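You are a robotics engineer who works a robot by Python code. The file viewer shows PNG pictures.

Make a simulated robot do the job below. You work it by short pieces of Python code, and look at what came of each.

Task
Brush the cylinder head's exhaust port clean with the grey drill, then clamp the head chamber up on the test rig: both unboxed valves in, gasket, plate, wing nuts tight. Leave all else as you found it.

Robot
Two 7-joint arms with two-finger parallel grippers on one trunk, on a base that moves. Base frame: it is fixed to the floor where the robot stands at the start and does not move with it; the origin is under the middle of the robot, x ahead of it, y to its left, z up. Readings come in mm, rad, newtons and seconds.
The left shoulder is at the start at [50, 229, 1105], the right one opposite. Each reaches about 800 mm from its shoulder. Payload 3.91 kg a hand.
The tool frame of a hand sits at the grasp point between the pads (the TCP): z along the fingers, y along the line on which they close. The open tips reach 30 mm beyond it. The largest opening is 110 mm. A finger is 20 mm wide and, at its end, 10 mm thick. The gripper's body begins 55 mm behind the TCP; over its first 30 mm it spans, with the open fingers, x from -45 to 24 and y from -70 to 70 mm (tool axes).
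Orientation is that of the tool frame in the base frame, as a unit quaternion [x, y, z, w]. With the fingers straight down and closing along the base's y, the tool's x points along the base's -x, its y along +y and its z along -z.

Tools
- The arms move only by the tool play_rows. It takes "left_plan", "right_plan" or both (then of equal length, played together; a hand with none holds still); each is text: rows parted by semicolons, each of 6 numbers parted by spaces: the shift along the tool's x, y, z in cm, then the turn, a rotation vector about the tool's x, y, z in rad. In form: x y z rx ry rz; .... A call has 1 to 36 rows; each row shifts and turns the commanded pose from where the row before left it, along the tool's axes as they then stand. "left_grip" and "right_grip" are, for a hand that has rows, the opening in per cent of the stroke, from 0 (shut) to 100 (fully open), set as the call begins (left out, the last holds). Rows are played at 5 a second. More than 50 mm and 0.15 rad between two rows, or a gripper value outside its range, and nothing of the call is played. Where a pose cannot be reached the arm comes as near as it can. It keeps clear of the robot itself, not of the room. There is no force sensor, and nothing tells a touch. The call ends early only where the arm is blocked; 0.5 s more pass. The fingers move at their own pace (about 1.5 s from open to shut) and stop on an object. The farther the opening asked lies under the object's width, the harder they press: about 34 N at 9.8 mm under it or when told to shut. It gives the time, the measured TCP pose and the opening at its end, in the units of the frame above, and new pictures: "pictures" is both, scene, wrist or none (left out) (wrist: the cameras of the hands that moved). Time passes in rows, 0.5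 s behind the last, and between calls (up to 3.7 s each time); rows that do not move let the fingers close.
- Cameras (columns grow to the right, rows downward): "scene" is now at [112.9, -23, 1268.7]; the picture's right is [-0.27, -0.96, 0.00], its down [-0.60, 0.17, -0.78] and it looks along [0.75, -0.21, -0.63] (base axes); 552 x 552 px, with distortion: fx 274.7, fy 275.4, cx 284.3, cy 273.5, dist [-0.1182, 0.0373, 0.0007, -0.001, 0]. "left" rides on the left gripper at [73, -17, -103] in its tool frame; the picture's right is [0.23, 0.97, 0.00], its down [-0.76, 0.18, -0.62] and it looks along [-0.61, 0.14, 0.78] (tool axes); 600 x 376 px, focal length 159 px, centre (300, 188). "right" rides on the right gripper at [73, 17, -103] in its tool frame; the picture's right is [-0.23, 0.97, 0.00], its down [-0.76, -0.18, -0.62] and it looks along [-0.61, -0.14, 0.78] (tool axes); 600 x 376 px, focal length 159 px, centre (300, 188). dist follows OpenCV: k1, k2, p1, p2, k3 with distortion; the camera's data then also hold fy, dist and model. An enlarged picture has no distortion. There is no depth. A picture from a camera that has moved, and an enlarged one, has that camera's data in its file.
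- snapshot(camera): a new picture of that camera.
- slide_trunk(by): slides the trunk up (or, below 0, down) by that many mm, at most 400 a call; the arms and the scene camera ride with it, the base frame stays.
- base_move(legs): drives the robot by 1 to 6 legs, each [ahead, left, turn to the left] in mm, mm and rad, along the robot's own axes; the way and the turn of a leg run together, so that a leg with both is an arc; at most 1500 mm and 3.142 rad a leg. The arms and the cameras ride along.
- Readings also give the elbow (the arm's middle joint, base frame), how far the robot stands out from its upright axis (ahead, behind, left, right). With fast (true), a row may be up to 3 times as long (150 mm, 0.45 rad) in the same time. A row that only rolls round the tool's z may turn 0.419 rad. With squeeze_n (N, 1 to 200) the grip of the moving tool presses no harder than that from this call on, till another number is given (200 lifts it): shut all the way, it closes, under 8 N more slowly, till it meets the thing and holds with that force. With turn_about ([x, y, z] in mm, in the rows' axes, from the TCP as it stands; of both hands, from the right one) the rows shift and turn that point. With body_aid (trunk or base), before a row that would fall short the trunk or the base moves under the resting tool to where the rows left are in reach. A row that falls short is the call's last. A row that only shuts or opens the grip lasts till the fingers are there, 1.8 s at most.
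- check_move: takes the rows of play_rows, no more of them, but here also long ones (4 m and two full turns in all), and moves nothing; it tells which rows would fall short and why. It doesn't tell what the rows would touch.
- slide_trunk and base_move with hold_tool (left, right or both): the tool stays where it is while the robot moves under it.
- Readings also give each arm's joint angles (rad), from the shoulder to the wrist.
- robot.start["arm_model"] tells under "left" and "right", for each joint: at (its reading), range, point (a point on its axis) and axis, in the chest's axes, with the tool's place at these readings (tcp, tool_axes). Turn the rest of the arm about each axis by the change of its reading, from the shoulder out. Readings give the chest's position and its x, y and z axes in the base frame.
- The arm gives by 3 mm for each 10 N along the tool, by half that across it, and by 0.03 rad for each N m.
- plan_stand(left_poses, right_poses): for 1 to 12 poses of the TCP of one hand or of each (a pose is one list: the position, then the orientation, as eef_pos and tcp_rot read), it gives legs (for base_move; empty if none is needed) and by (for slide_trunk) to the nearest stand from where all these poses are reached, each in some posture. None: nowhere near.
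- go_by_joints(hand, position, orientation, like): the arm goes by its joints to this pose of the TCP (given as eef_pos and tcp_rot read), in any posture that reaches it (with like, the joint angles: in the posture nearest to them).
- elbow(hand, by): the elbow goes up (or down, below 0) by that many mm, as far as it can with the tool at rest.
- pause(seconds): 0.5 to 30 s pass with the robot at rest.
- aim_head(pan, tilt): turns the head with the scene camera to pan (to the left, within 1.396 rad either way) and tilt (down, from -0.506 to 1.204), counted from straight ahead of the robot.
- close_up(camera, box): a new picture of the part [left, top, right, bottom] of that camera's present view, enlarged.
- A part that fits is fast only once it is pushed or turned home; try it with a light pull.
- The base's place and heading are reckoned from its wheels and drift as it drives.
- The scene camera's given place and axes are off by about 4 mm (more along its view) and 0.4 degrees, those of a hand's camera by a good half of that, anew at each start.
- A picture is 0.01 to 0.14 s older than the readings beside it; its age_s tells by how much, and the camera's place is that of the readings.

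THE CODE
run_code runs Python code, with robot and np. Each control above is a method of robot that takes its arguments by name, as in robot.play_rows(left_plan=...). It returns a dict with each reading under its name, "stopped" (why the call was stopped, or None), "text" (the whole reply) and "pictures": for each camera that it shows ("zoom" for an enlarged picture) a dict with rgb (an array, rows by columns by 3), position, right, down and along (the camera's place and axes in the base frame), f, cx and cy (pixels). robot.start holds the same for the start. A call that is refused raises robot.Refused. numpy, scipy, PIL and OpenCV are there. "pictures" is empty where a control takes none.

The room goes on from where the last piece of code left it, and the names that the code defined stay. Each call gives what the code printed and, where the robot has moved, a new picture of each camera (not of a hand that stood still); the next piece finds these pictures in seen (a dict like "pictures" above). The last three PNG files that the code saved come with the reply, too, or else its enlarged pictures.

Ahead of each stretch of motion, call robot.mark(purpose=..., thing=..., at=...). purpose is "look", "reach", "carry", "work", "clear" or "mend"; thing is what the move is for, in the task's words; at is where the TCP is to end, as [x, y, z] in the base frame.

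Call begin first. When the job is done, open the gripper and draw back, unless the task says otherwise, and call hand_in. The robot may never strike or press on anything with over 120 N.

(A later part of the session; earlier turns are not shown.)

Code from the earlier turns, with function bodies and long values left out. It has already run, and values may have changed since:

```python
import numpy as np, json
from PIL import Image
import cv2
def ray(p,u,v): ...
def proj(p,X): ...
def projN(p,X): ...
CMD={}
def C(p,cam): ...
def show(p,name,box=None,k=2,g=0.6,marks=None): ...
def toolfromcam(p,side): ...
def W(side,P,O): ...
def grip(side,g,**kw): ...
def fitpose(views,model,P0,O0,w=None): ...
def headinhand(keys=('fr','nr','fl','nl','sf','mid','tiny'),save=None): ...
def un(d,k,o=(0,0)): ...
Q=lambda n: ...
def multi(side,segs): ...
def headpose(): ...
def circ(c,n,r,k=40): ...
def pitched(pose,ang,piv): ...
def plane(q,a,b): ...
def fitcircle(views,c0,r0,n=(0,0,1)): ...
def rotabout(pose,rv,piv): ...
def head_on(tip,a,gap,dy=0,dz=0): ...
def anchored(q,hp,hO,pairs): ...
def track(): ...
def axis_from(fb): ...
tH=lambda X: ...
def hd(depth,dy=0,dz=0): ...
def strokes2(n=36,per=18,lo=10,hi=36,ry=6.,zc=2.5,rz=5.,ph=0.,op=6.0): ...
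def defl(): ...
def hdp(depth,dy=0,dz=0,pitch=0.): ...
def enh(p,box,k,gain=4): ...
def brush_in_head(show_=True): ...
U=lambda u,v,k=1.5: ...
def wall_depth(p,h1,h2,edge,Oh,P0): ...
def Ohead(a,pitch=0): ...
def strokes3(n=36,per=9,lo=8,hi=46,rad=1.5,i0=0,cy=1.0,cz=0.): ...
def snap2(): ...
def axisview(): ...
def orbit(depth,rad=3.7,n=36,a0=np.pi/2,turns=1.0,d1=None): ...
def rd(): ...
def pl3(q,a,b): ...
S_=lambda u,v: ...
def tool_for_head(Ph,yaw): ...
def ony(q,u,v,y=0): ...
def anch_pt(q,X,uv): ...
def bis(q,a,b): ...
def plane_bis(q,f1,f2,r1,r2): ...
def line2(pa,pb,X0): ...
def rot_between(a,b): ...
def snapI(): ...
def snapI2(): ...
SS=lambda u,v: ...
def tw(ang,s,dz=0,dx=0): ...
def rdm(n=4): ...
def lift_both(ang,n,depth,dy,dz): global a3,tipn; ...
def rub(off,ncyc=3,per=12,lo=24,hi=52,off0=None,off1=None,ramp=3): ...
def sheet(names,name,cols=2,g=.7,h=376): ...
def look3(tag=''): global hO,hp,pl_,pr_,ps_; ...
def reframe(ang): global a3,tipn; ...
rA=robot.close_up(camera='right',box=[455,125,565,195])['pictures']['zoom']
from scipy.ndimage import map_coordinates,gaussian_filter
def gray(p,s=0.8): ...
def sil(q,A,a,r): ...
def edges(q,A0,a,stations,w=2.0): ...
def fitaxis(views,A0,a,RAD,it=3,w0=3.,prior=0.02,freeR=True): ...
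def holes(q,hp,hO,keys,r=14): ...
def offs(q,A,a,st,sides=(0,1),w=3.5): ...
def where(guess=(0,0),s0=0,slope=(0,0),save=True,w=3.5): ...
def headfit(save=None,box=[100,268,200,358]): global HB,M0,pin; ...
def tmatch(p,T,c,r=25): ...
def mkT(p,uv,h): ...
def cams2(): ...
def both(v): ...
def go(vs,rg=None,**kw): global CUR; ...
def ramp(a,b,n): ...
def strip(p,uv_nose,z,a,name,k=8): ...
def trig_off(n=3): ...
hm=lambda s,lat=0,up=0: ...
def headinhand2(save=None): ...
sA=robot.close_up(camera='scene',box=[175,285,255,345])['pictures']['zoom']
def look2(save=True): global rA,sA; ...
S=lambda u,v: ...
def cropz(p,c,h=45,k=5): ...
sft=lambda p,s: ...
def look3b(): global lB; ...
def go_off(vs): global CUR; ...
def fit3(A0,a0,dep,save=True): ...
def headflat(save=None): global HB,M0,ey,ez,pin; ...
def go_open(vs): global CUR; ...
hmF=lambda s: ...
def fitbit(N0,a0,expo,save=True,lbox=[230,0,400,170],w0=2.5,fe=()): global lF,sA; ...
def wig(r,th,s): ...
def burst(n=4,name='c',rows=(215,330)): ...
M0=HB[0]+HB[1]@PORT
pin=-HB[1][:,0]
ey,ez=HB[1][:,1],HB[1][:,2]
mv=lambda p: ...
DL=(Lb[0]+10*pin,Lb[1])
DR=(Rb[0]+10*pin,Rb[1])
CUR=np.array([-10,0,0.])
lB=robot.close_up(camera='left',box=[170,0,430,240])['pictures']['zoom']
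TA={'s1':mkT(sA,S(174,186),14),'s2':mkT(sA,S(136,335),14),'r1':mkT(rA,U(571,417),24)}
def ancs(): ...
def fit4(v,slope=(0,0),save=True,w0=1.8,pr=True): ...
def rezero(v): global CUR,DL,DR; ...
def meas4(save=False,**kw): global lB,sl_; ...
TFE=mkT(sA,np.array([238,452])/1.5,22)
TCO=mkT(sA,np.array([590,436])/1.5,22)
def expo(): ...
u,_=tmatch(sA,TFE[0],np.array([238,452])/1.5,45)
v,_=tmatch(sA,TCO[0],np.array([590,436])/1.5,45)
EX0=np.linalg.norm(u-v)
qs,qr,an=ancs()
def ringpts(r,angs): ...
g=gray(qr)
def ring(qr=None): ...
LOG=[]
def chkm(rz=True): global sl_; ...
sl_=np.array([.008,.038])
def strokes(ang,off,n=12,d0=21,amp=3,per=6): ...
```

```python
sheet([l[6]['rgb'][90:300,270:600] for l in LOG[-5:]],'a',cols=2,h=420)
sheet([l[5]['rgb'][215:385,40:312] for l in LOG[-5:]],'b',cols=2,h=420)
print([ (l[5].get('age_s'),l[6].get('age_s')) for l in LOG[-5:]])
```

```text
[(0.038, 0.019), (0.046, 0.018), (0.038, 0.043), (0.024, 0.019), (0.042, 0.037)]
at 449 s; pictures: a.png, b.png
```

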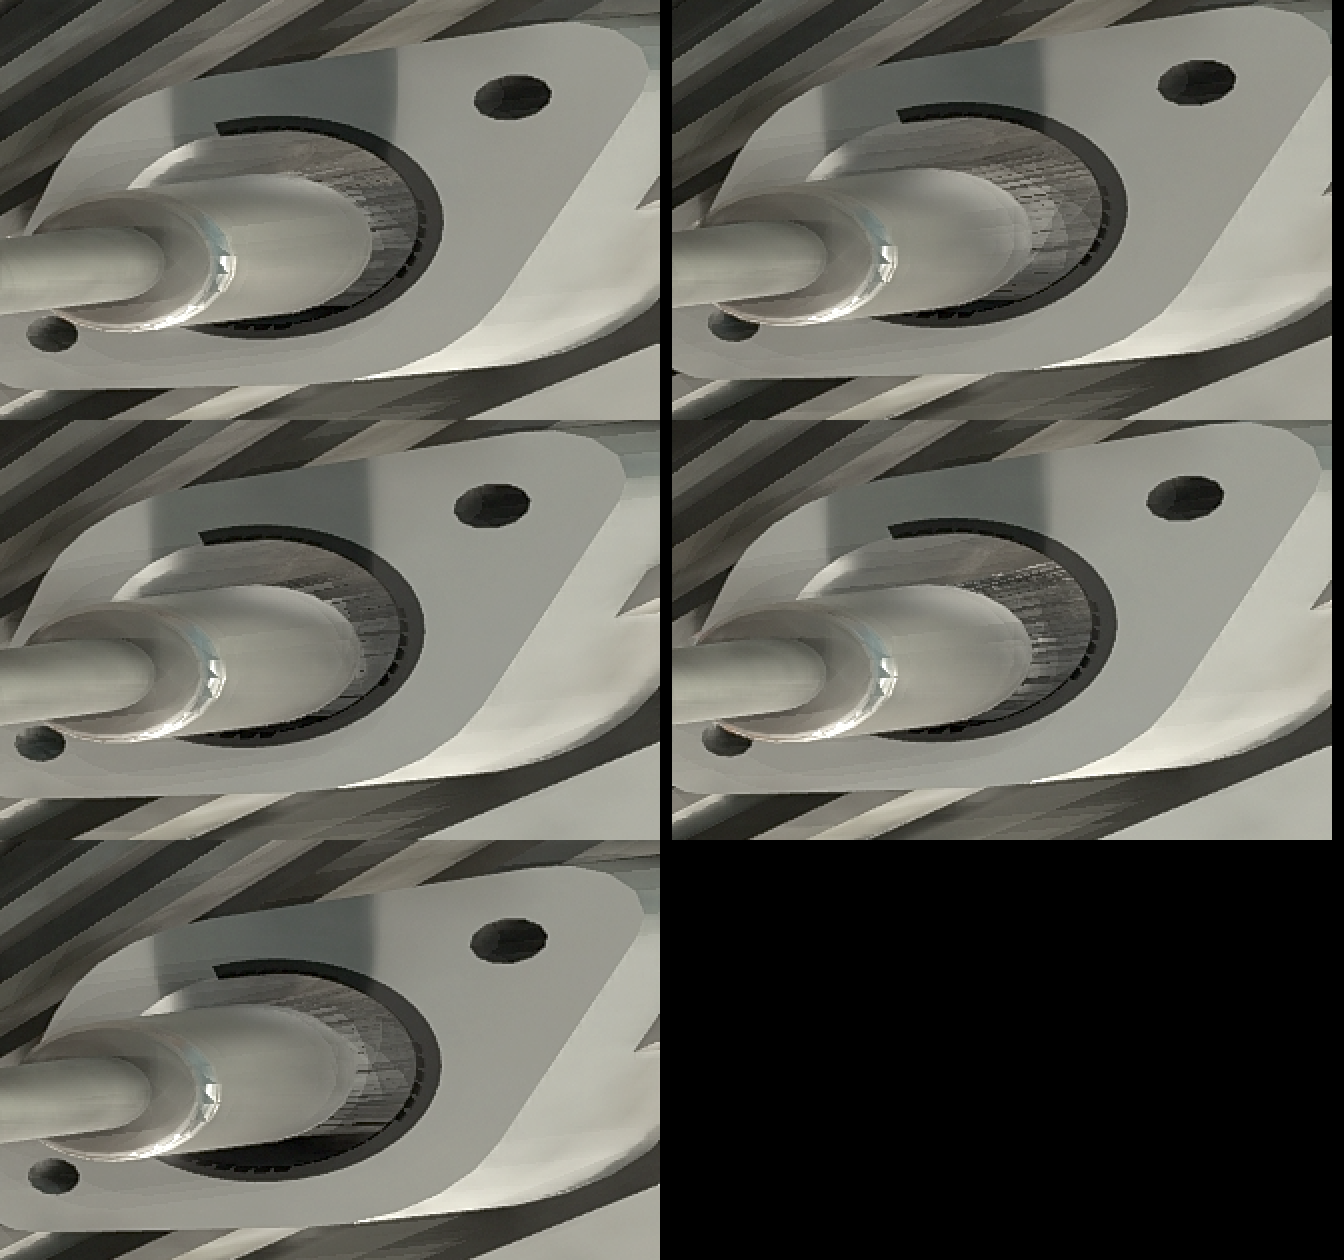

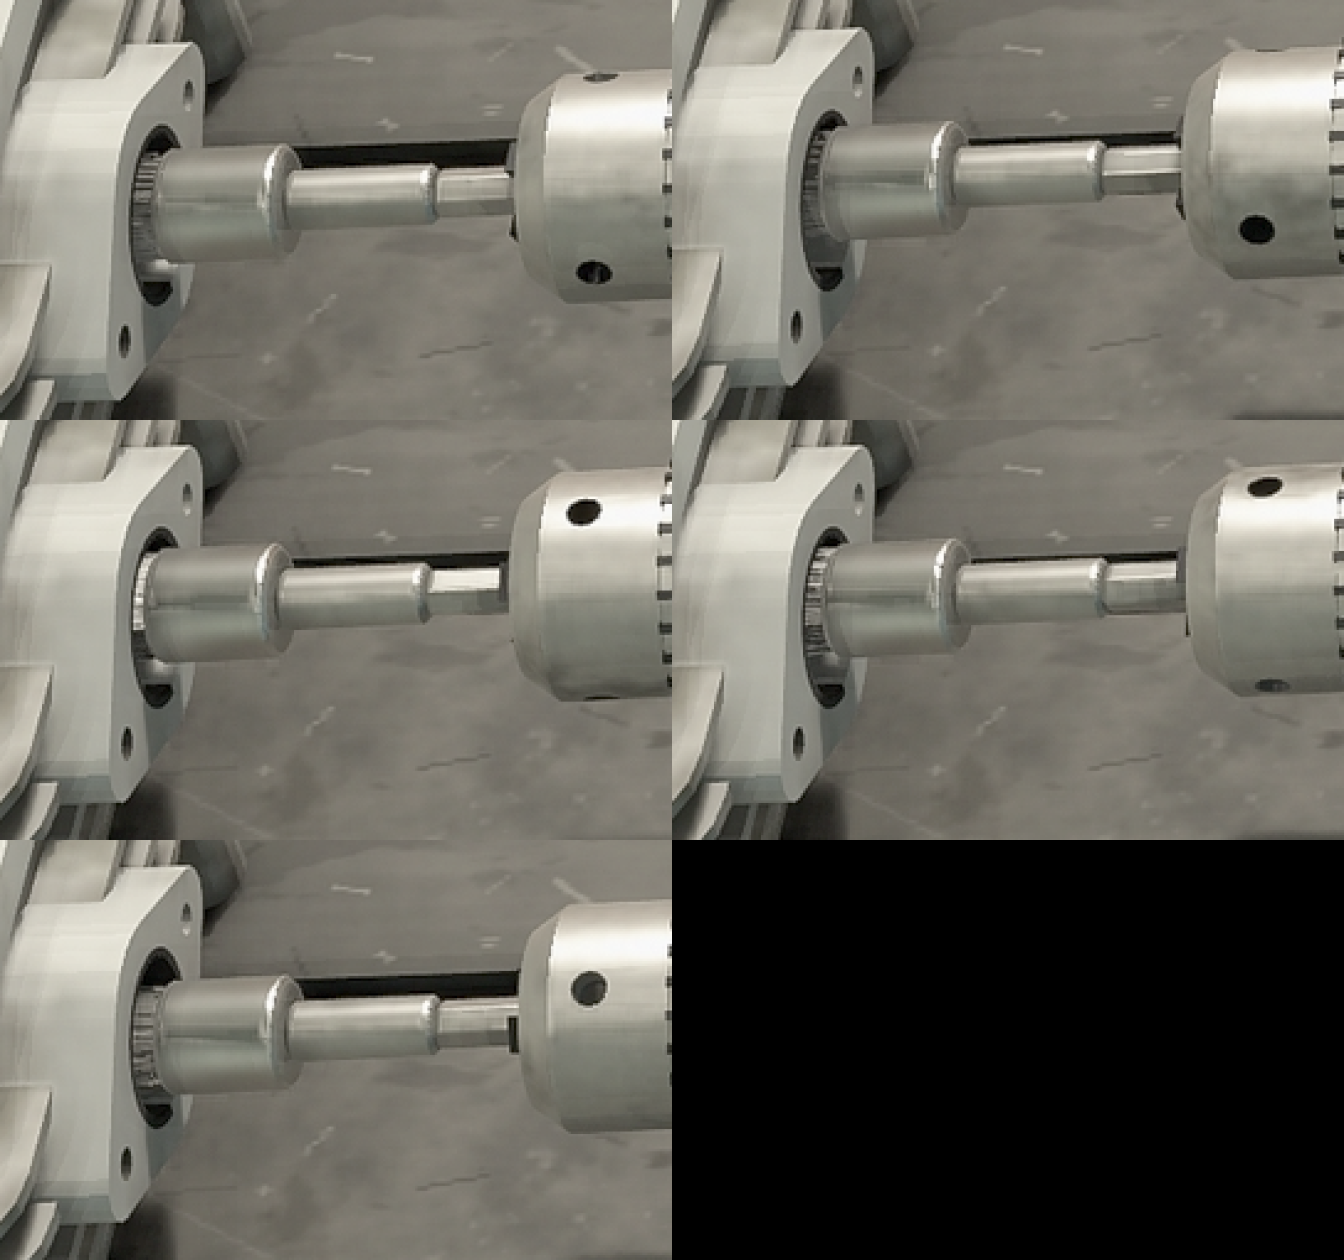

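```python
r0=LOG[0][6]
g=gray(r0);u0=np.array([541.,146.]);m=g[130:162,516:566]<0.2
ys,xs=np.nonzero(m);u0=np.array([xs.mean()+516,ys.mean()+130]);TH_=mkT(r0,u0,24)
# ring sample offsets from the flange hole, from a well anchored frame
sv=(sA,rA);sA,rA=LOG[0][5],LOG[0][6];qr0=ancs()[1];sA,rA=sv
RO={k:[(np.array(proj(qr0,ringpts(12.4,[t])[0]))-u0,np.array(proj(qr0,ringpts(14.8,[t])[0]))-u0) for t in ts] for k,ts in (('nf',(235,245,255)),('nr',(105,112,120)),('fr',(70,75,80)))}
def ring2(p):
    g=gray(p);u,sc=tmatch(p,TH_[0],np.array([528.,140.]),35);u=u+TH_[1]
    val=lambda x:float(map_coordinates(g,np.array(x)[::-1,None],order=1)[0])
    return {k:round(float(np.mean([min(val(u+a_+s*(b_-a_)) for s in (-.3,0,.25))/val(u+b_) for a_,b_ in v])),2) for k,v in RO.items()},round(sc,2)
for l in LOG: print(ring2(l[6]))
def quick():
    look2(False);e,sc=expo();rg,s2=ring2(rA);print('cmd',CUR.round(2),'expo %.1f(%.2f)'%(e,sc),rg,s2);LOG.append((CUR.copy(),None,None,e,rg,sA,rA));return e,rg
r_,e,rg=chkm(False)
for off in (3.8,4.2,4.6):
    strokes(45,off);e,rg=quick()
    if e>12.8 or rg['fr']>.75: break
go(ramp(CUR,[20,0,0],3));e,rg=quick()
sheet([l[6]['rgb'][90:300,270:600] for l in LOG[-4:]],'a',cols=2,h=420)
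sheet([l[5]['rgb'][215:385,40:312] for l in LOG[-4:]],'b',cols=2,h=420)
```

```text
({'nf': 0.46, 'nr': 0.36, 'fr': 0.25}, 1.0)
({'nf': 0.4, 'nr': 0.34, 'fr': 0.29}, 1.0)
({'nf': 0.53, 'nr': 0.28, 'fr': 0.24}, 1.0)
({'nf': 0.53, 'nr': 0.3, 'fr': 0.23}, 0.99)
({'nf': 0.53, 'nr': 0.4, 'fr': 0.15}, 0.99)
({'nf': 0.61, 'nr': 0.34, 'fr': 0.18}, 0.99)
({'nf': 0.54, 'nr': 0.36, 'fr': 0.24}, 0.99)
({'nf': 0.48, 'nr': 0.3, 'fr': 0.23}, 0.99)
cmd [20.  0.  0.] tip [-1.06  0.96] sl [0.02  0.007] expo 11.2(0.97) {'nf': np.float64(0.49), 'nr': np.float64(0.88), 'fr': np.float64(0.39)} L [ 3.6  3.7 -2.5] R [ 3.2 -0.6 -0.5]
cmd [21.    2.69  2.69] expo 11.4(0.83) {'nf': 0.52, 'nr': 0.41, 'fr': 0.16} 0.99
cmd [21.    2.97  2.97] expo 11.6(0.84) {'nf': 0.54, 'nr': 0.4, 'fr': 0.35} 0.99
cmd [21.    3.25  3.25] expo 12.0(0.82) {'nf': 0.76, 'nr': 0.38, 'fr': 0.3} 0.99
cmd [20.  0.  0.] expo 12.0(0.98) {'nf': 0.62, 'nr': 0.27, 'fr': 0.49} 0.98
at 464 s; pictures: scene, a.png, b.png
```

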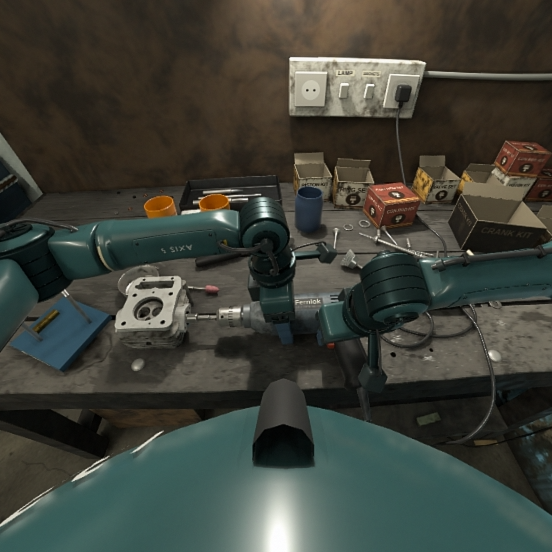

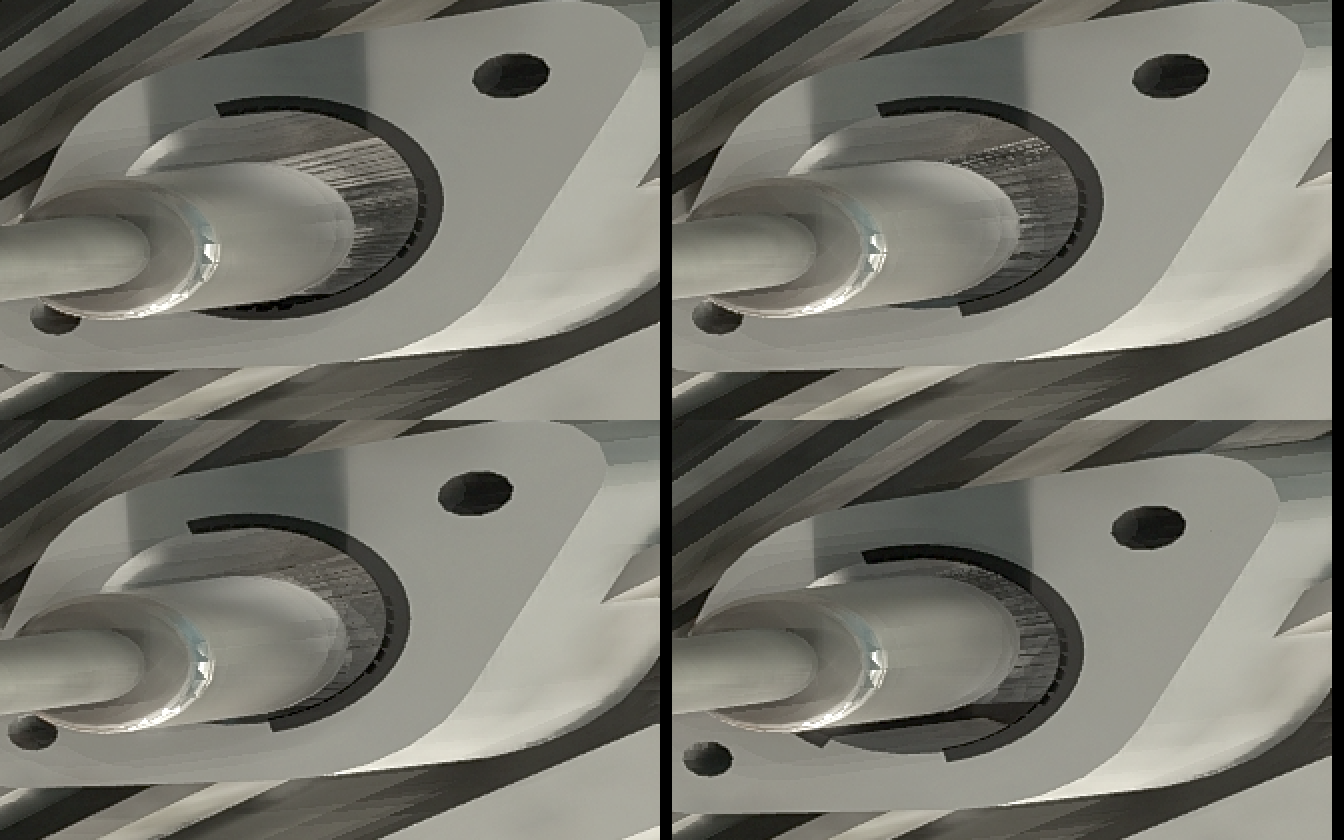

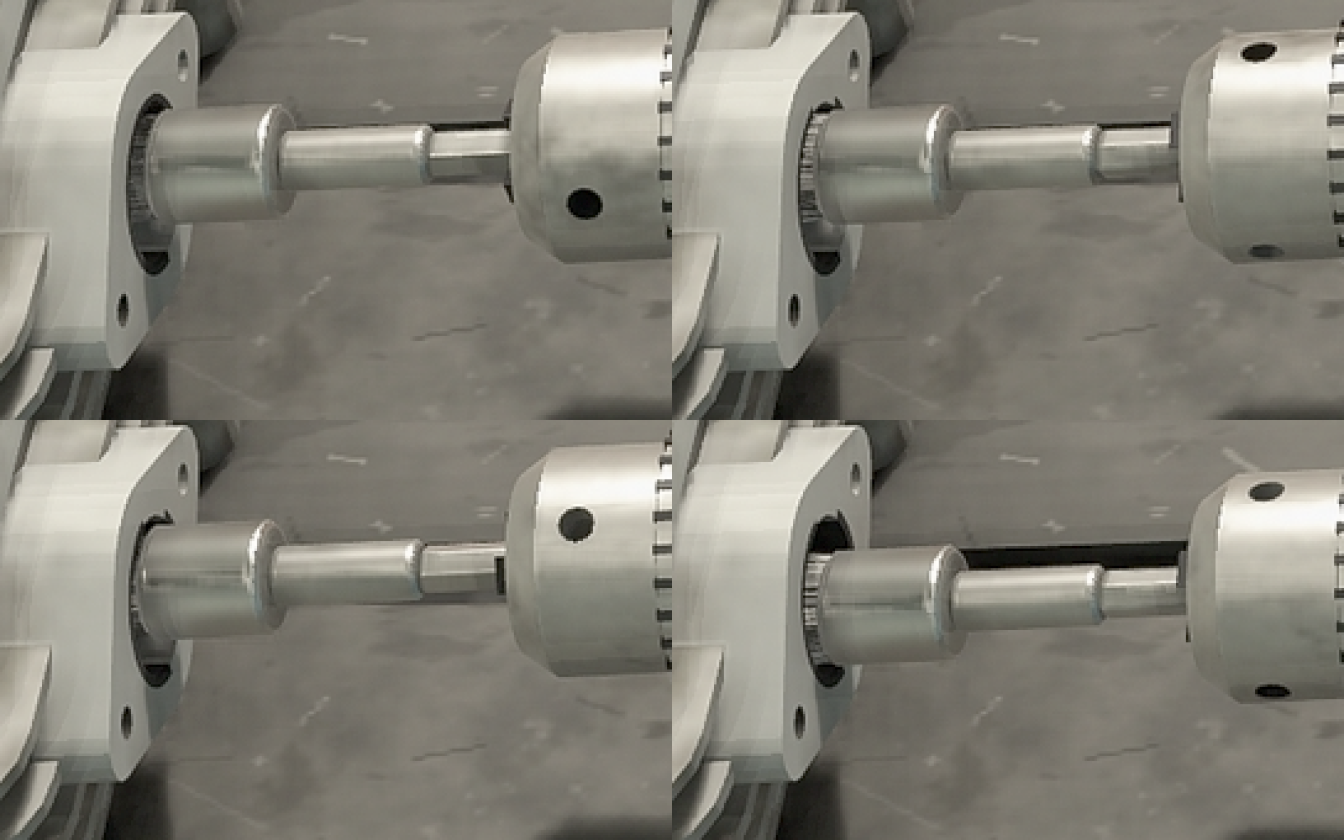

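```python
def unroll(p,name=None):
    q=C(p,'right');u,sc=tmatch(p,TH_[0],np.array([528.,140.]),35);u=u+TH_[1]
    # flange hole in 3D from the anchored frame
    d=u-proj(q,XH);q['cx']+=d[0];q['cy']+=d[1]
    t=np.radians(np.arange(0,360,.5));rr=np.arange(16,9,-.05);T_,R_=np.meshgrid(t,rr)
    X=M0+R_[...,None]*(np.cos(T_)[...,None]*ey+np.sin(T_)[...,None]*ez);uu,vv=projN(q,X)
    im=cv2.remap(np.ascontiguousarray(p['rgb']),uu.astype(np.float32),vv.astype(np.float32),cv2.INTER_CUBIC)
    im=np.clip((im/255.)**.7*255,0,255).astype(np.uint8).copy()
    for a_ in range(0,360,15): cv2.line(im,(a_*2,0),(a_*2,14 if a_%45==0 else 6),(255,0,0),1)
    for a_ in range(0,360,45): cv2.putText(im,str(a_),(a_*2+2,26),0,.4,(255,0,0),1)
    return im
d_=ray(qr0,*u0);d_=d_[1] if isinstance(d_,tuple) else d_
o_=np.array(qr0['position']);XH=o_+d_*((M0-o_)@pin)/(d_@pin);print((XH-M0)@ey,(XH-M0)@ez)
Image.fromarray(cv2.resize(np.concatenate([unroll(l[6]) for l in (LOG[0],LOG[1],LOG[-2],LOG[-1])],0),None,fx=1.7,fy=1.7)).save('a.png')
show(LOG[-1][5],'b',[60,250,160,350],8,.6);show(LOG[-1][6],'c',[300,110,540,300],4,.6)
```

```text
-22.32681208424349 0.023833191364929007
at 464 s; pictures: a.png, b.png, c.png
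```

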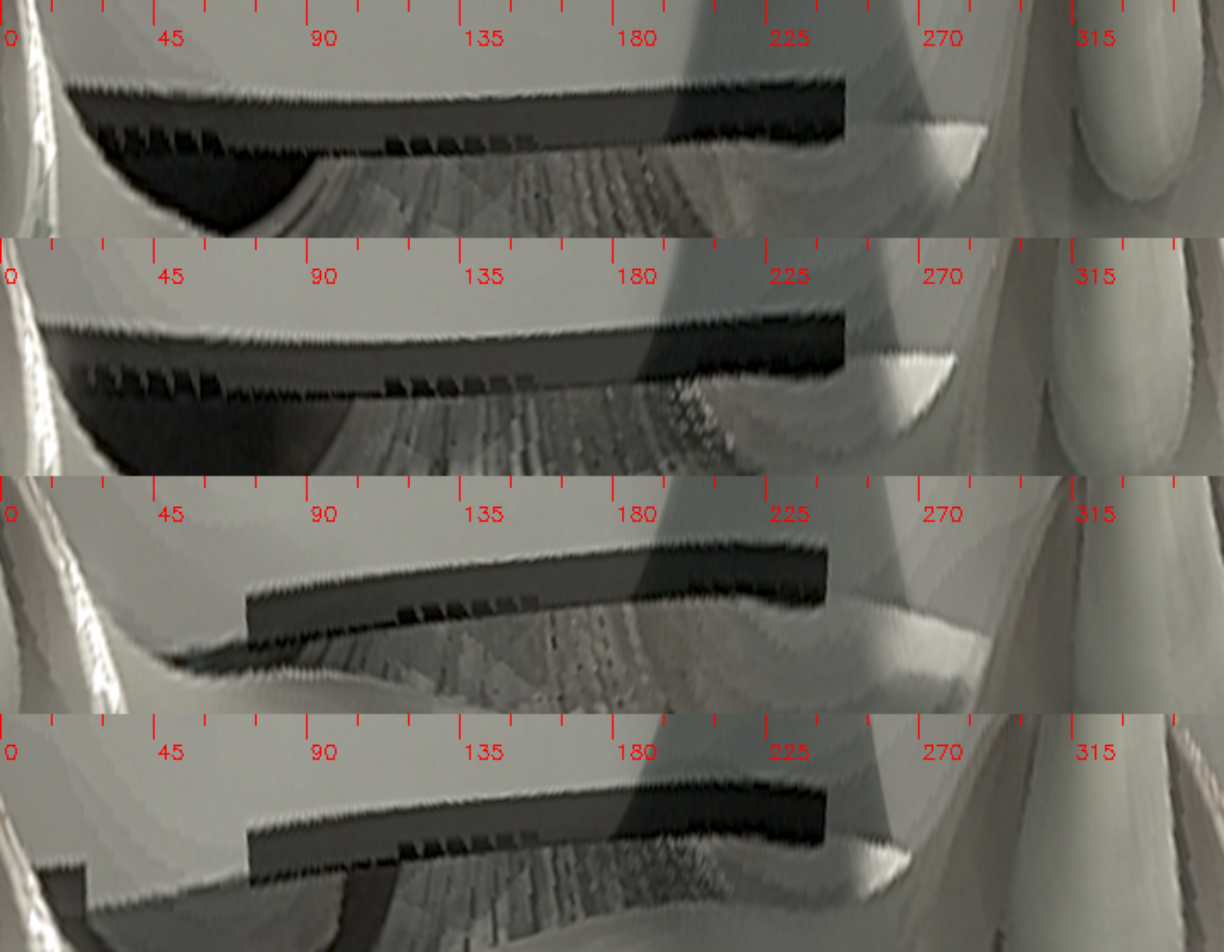

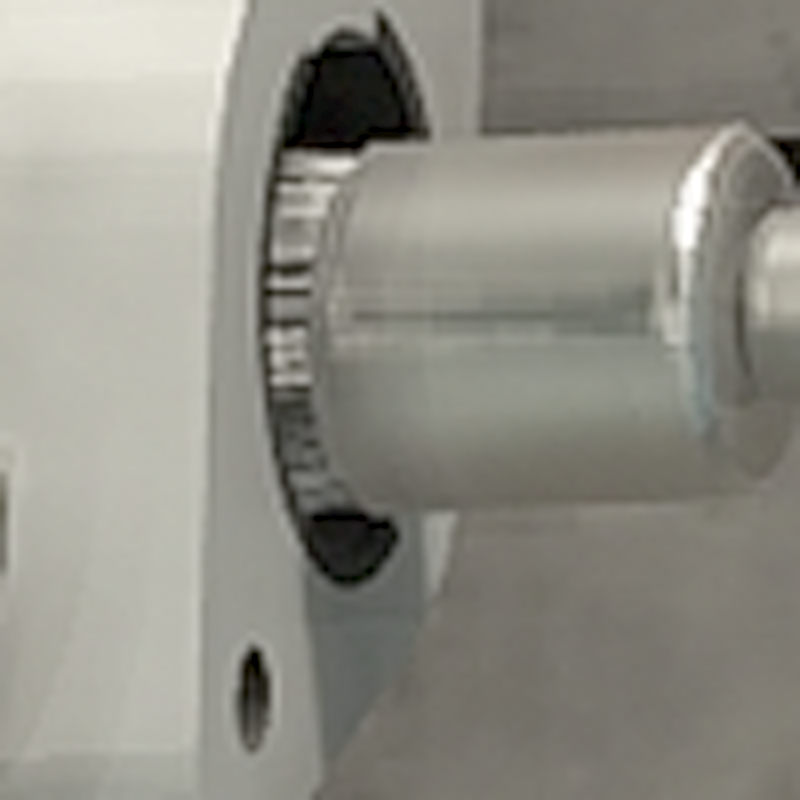

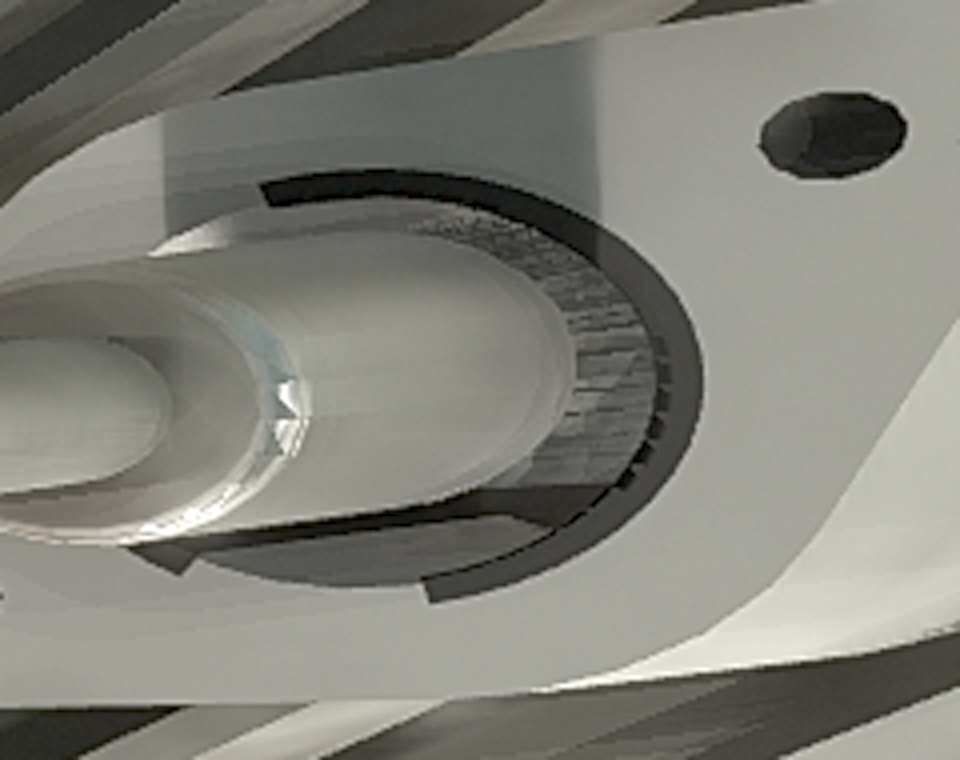

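```python
p=LOG[-1][6];q=C(p,'right');u,sc=tmatch(p,TH_[0],np.array([528.,140.]),35);u=u+TH_[1];d=u-proj(q,XH);q['cx']+=d[0];q['cy']+=d[1]
mk=[np.array([M0+s*pin+r*(np.cos(t)*ey+np.sin(t)*ez) for s in range(0,41,4)]) for r,t in ((13,np.radians(22.5)),)]
mk.append(ringpts(13,np.arange(22.5,360,45)))
show(q,'a',[300,110,540,300],4,.45,mk)
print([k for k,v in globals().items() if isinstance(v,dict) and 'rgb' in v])
```

```text
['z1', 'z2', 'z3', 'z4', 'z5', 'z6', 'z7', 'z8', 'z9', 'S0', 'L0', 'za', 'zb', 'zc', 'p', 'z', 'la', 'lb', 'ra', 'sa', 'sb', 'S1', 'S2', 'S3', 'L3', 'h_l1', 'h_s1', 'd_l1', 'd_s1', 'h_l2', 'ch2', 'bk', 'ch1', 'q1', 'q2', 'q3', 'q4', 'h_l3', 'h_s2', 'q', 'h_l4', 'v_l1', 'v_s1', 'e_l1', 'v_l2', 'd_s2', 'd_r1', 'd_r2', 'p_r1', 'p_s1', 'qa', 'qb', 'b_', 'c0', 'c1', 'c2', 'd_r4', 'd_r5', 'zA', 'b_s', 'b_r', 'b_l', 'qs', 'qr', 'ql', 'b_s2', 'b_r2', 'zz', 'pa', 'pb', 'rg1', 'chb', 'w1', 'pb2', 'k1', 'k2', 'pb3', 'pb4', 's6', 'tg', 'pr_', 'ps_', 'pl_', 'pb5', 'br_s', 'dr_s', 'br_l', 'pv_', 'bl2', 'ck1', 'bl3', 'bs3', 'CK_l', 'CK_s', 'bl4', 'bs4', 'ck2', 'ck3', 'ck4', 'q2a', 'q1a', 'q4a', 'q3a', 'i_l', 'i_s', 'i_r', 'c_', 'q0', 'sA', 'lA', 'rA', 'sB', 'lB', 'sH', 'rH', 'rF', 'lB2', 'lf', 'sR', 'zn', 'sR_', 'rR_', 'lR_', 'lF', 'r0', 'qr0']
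at 464 s; pictures: a.png
```

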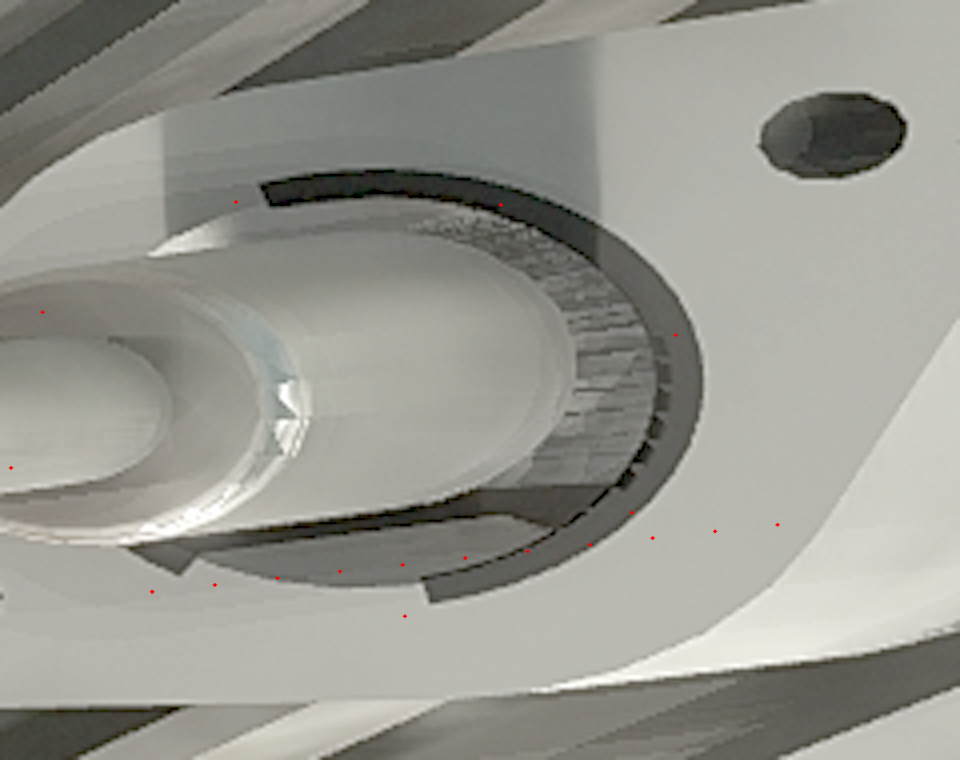

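```python
sheet(['pb5','pv_','ck1','ck2','ck3','ck4','i_l','i_r','rH','rF','zn','lF'],'a',cols=3,h=300,g=.55)
sheet([LOG[0][5]['rgb'][100:400],LOG[-1][5]['rgb'][100:400]],'b',cols=2,h=420)
```

```text
at 464 s; pictures: a.png, b.png
```

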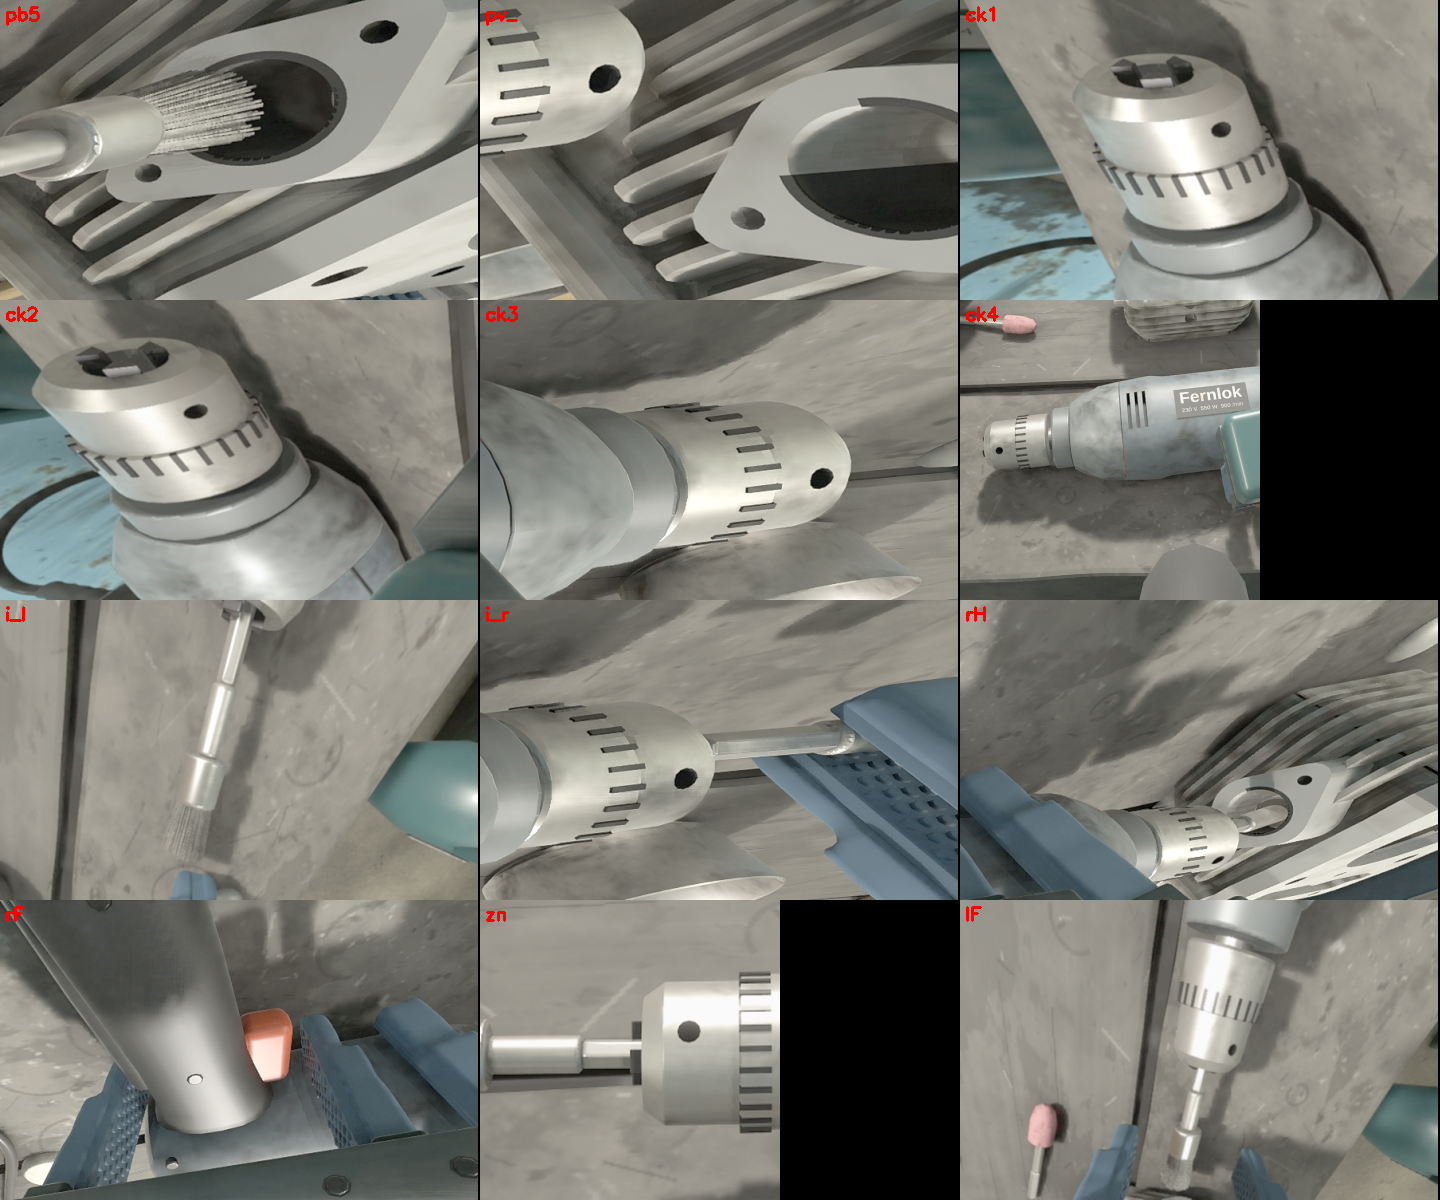

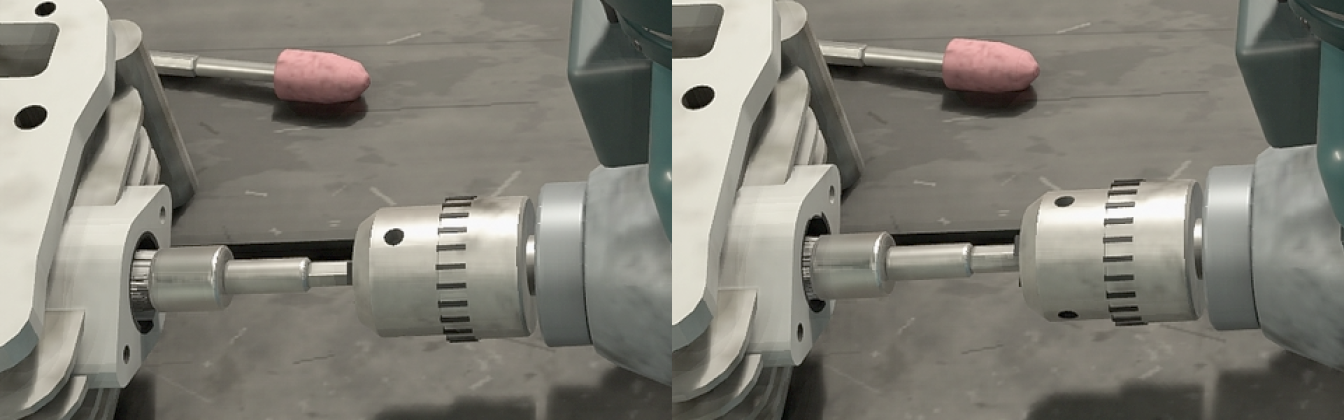

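```python
def rebase(v):
    global DL,DR,CUR
    d=v[0]*pin+v[1]*ey+v[2]*ez;DL=(CMD['left'][0]-d,CMD['left'][1]);DR=(CMD['right'][0]-d,CMD['right'][1]);CUR=np.array(v,float)
_u,_=tmatch(LOG[0][5],TFE[0],np.array([238,452])/1.5,45);_h,_s=tmatch(LOG[0][5],TA['s2'][0],np.array([137,527])/1.5,20);print(_u,_h,_s)
DP0=(_u-_h)[0]
def depth():
    u,_=tmatch(sA,TFE[0],np.array([205,440])/1.5,60);h,s=tmatch(sA,TA['s2'][0],np.array([137,515])/1.5,28)
    return 19.5-((u-h)[0]-DP0)/2.7,s
def measall():
    global sl_
    headflat();look2(False);d,s=depth();rebase([d,0,0]);r_,s_=meas4(w0=3.0,save=True);rebase([d,*r_]);sl_=s_
    r_,s_=fit4(CUR,sl_,save=True);rebase([d,*r_]);sl_=s_;print('depth %.1f(%.2f)'%(d,s),'expo',np.round(expo(),2))
    return r_,s_
r_,s_=measall()
```

```text
[159.988 298.28 ] [ 90.013 353.265] 0.9295846819877625
head [ 514.8 -150.2  877.5] yaw -1.789 rms 0.04 | free: z 877.6 pitch 0.001 roll -0.001 rms 0.02
tip far -2.91 up 0.09 slope [ 0.029 -0.002] res 0.18 [(array([-0.9,  1.8]), 2), (array([-2.7, -2.3]), 1)]
tip far -2.21 up 0.92 slope [ 0.017 -0.025] res 0.13 [(array([-0.9,  1.8]), 2), (array([-2.7, -2.3]), 1)]
depth 22.7(0.87) expo [12.06  0.98]
at 467 s; pictures: a.png, b.png
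```

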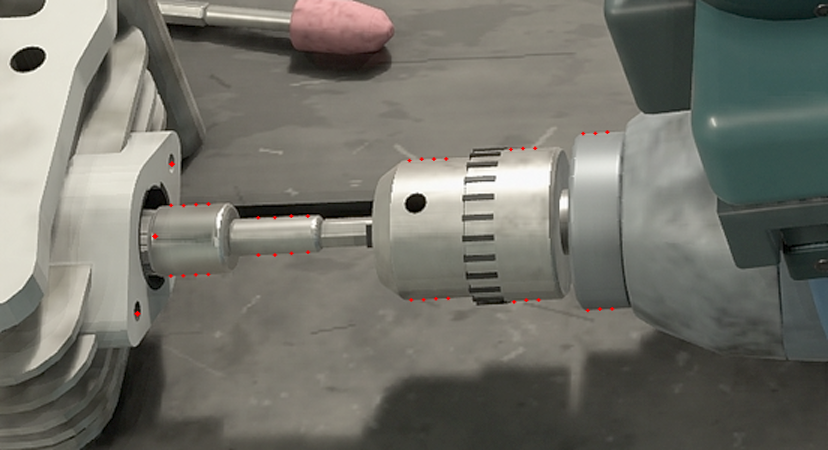

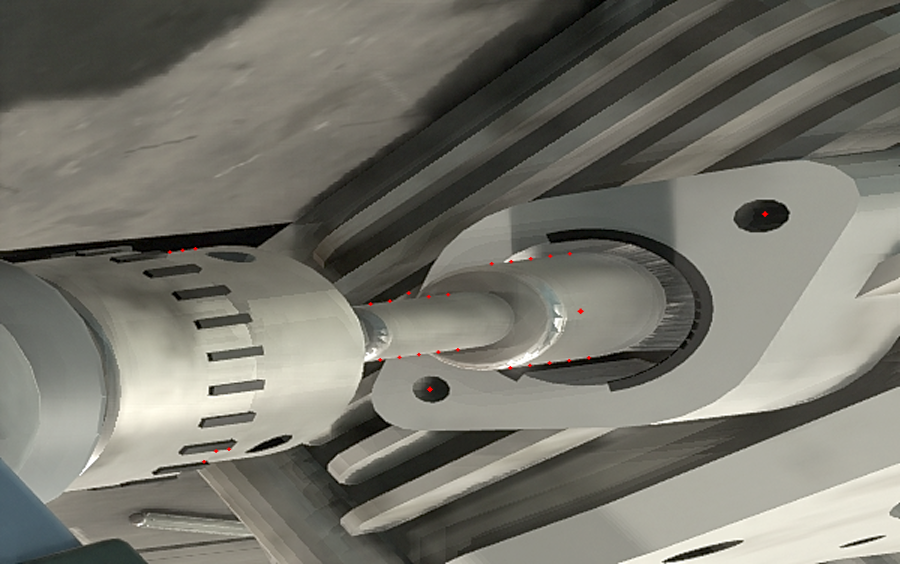

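```python
s0_=LOG[0][5];v0,_=tmatch(s0_,TCO[0],np.array([590,436])/1.5,45)
cs=LOG[0][5];uu,_=tmatch(cs,TFE[0],np.array([238,452])/1.5,45);SH0=uu+np.array([56.,-4]);TSH=mkT(cs,SH0,16);DSH=SH0-v0
TPK=mkT(cs,np.array([232,156.]),30);PK0=np.array([232,156.]);HH0,_=tmatch(cs,TA['s2'][0],np.array([137,527])/1.5,20)
def expo2(p):
    v,s2=tmatch(p,TCO[0],np.array([380,285.]),70);u,s1=tmatch(p,TSH[0],v+DSH+[-14,0],24);return 10.6+(np.linalg.norm(u-v)-np.linalg.norm(DSH))/2.7,min(s1,s2)
def hmove(p):
    k,s=tmatch(p,TPK[0],PK0,25);h,s2=tmatch(p,TA['s2'][0],HH0+(k-PK0)+[0,-5],22);return ((h-k)-(HH0-PK0))*[-1/2.7,-1/2.0]
for l in LOG: print(l[0].round(1),np.round(expo2(l[5]),2),hmove(l[5]).round(1))
def quick():
    look2(False);e,sc=expo2(sA);print('cmd',CUR.round(2),'expo %.1f(%.2f)'%(e,sc),'head in,far',hmove(sA).round(1));LOG.append((CUR.copy(),None,None,e,None,sA,rA));return e
def views(n):
    sheet([l[6]['rgb'][90:300,270:600] for l in LOG[-n:]],'a',cols=2,h=380)
    sheet([l[5]['rgb'][215:385,40:312] for l in LOG[-n:]],'b',cols=2,h=380)
rebase([22.7,-2.4,0.4])
for d0,off in ((24,3.2),(24,3.5),(37,3.5),(37,3.7)):
    strokes(205,off,d0=d0);e=quick()
    if e>15: break
go(ramp(CUR,[20,-0.3,0],4));e=quick();views(5)
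```

```text
[20.  -0.3 -1.8] [10.59  1.  ] [-0. -0.]
[20.   0.   0.3] [10.9   0.96] [ 0.  -0.1]
[20.   0.   0.8] [10.92  0.97] [-0.  -0.1]
[20.  -0.3  2.1] [10.99  0.96] [-0.  -0.1]
[21.   1.8  1.8] [10.9   0.88] [-0.2  1.2]
[21.   2.1  2.1] [11.32  0.91] [-0.6  1.8]
[21.   2.4  2.4] [11.22  0.82] [-0.5  1.9]
[20.  0.  0.] [11.2   0.97] [-0.5  1.9]
[20.  0.  0.] [11.08  0.97] [-0.5  1.9]
[21.   2.7  2.7] [11.35  0.78] [-0.4  2.3]
[21.  3.  3.] [11.42  0.76] [-0.4  2.3]
[21.   3.3  3.3] [24.74  0.71] [-1.1  4. ]
[20.  0.  0.] [11.82  0.96] [-1.2  3.9]
cmd [24.   -2.9  -1.35] expo 11.8(0.99) head in,far [-0.9  3.4]
cmd [24.   -3.17 -1.48] expo 12.3(0.97) head in,far [-0.7  2.8]
cmd [37.   -3.17 -1.48] expo 12.9(0.96) head in,far [-0.3  2. ]
cmd [37.   -3.35 -1.56] expo 13.1(0.97) head in,far [-0.2  1.5]
cmd [20.  -0.3  0. ] expo 13.4(0.99) head in,far [-0.   1.6]
at 483 s; pictures: scene, right, left, a.png, b.png
```

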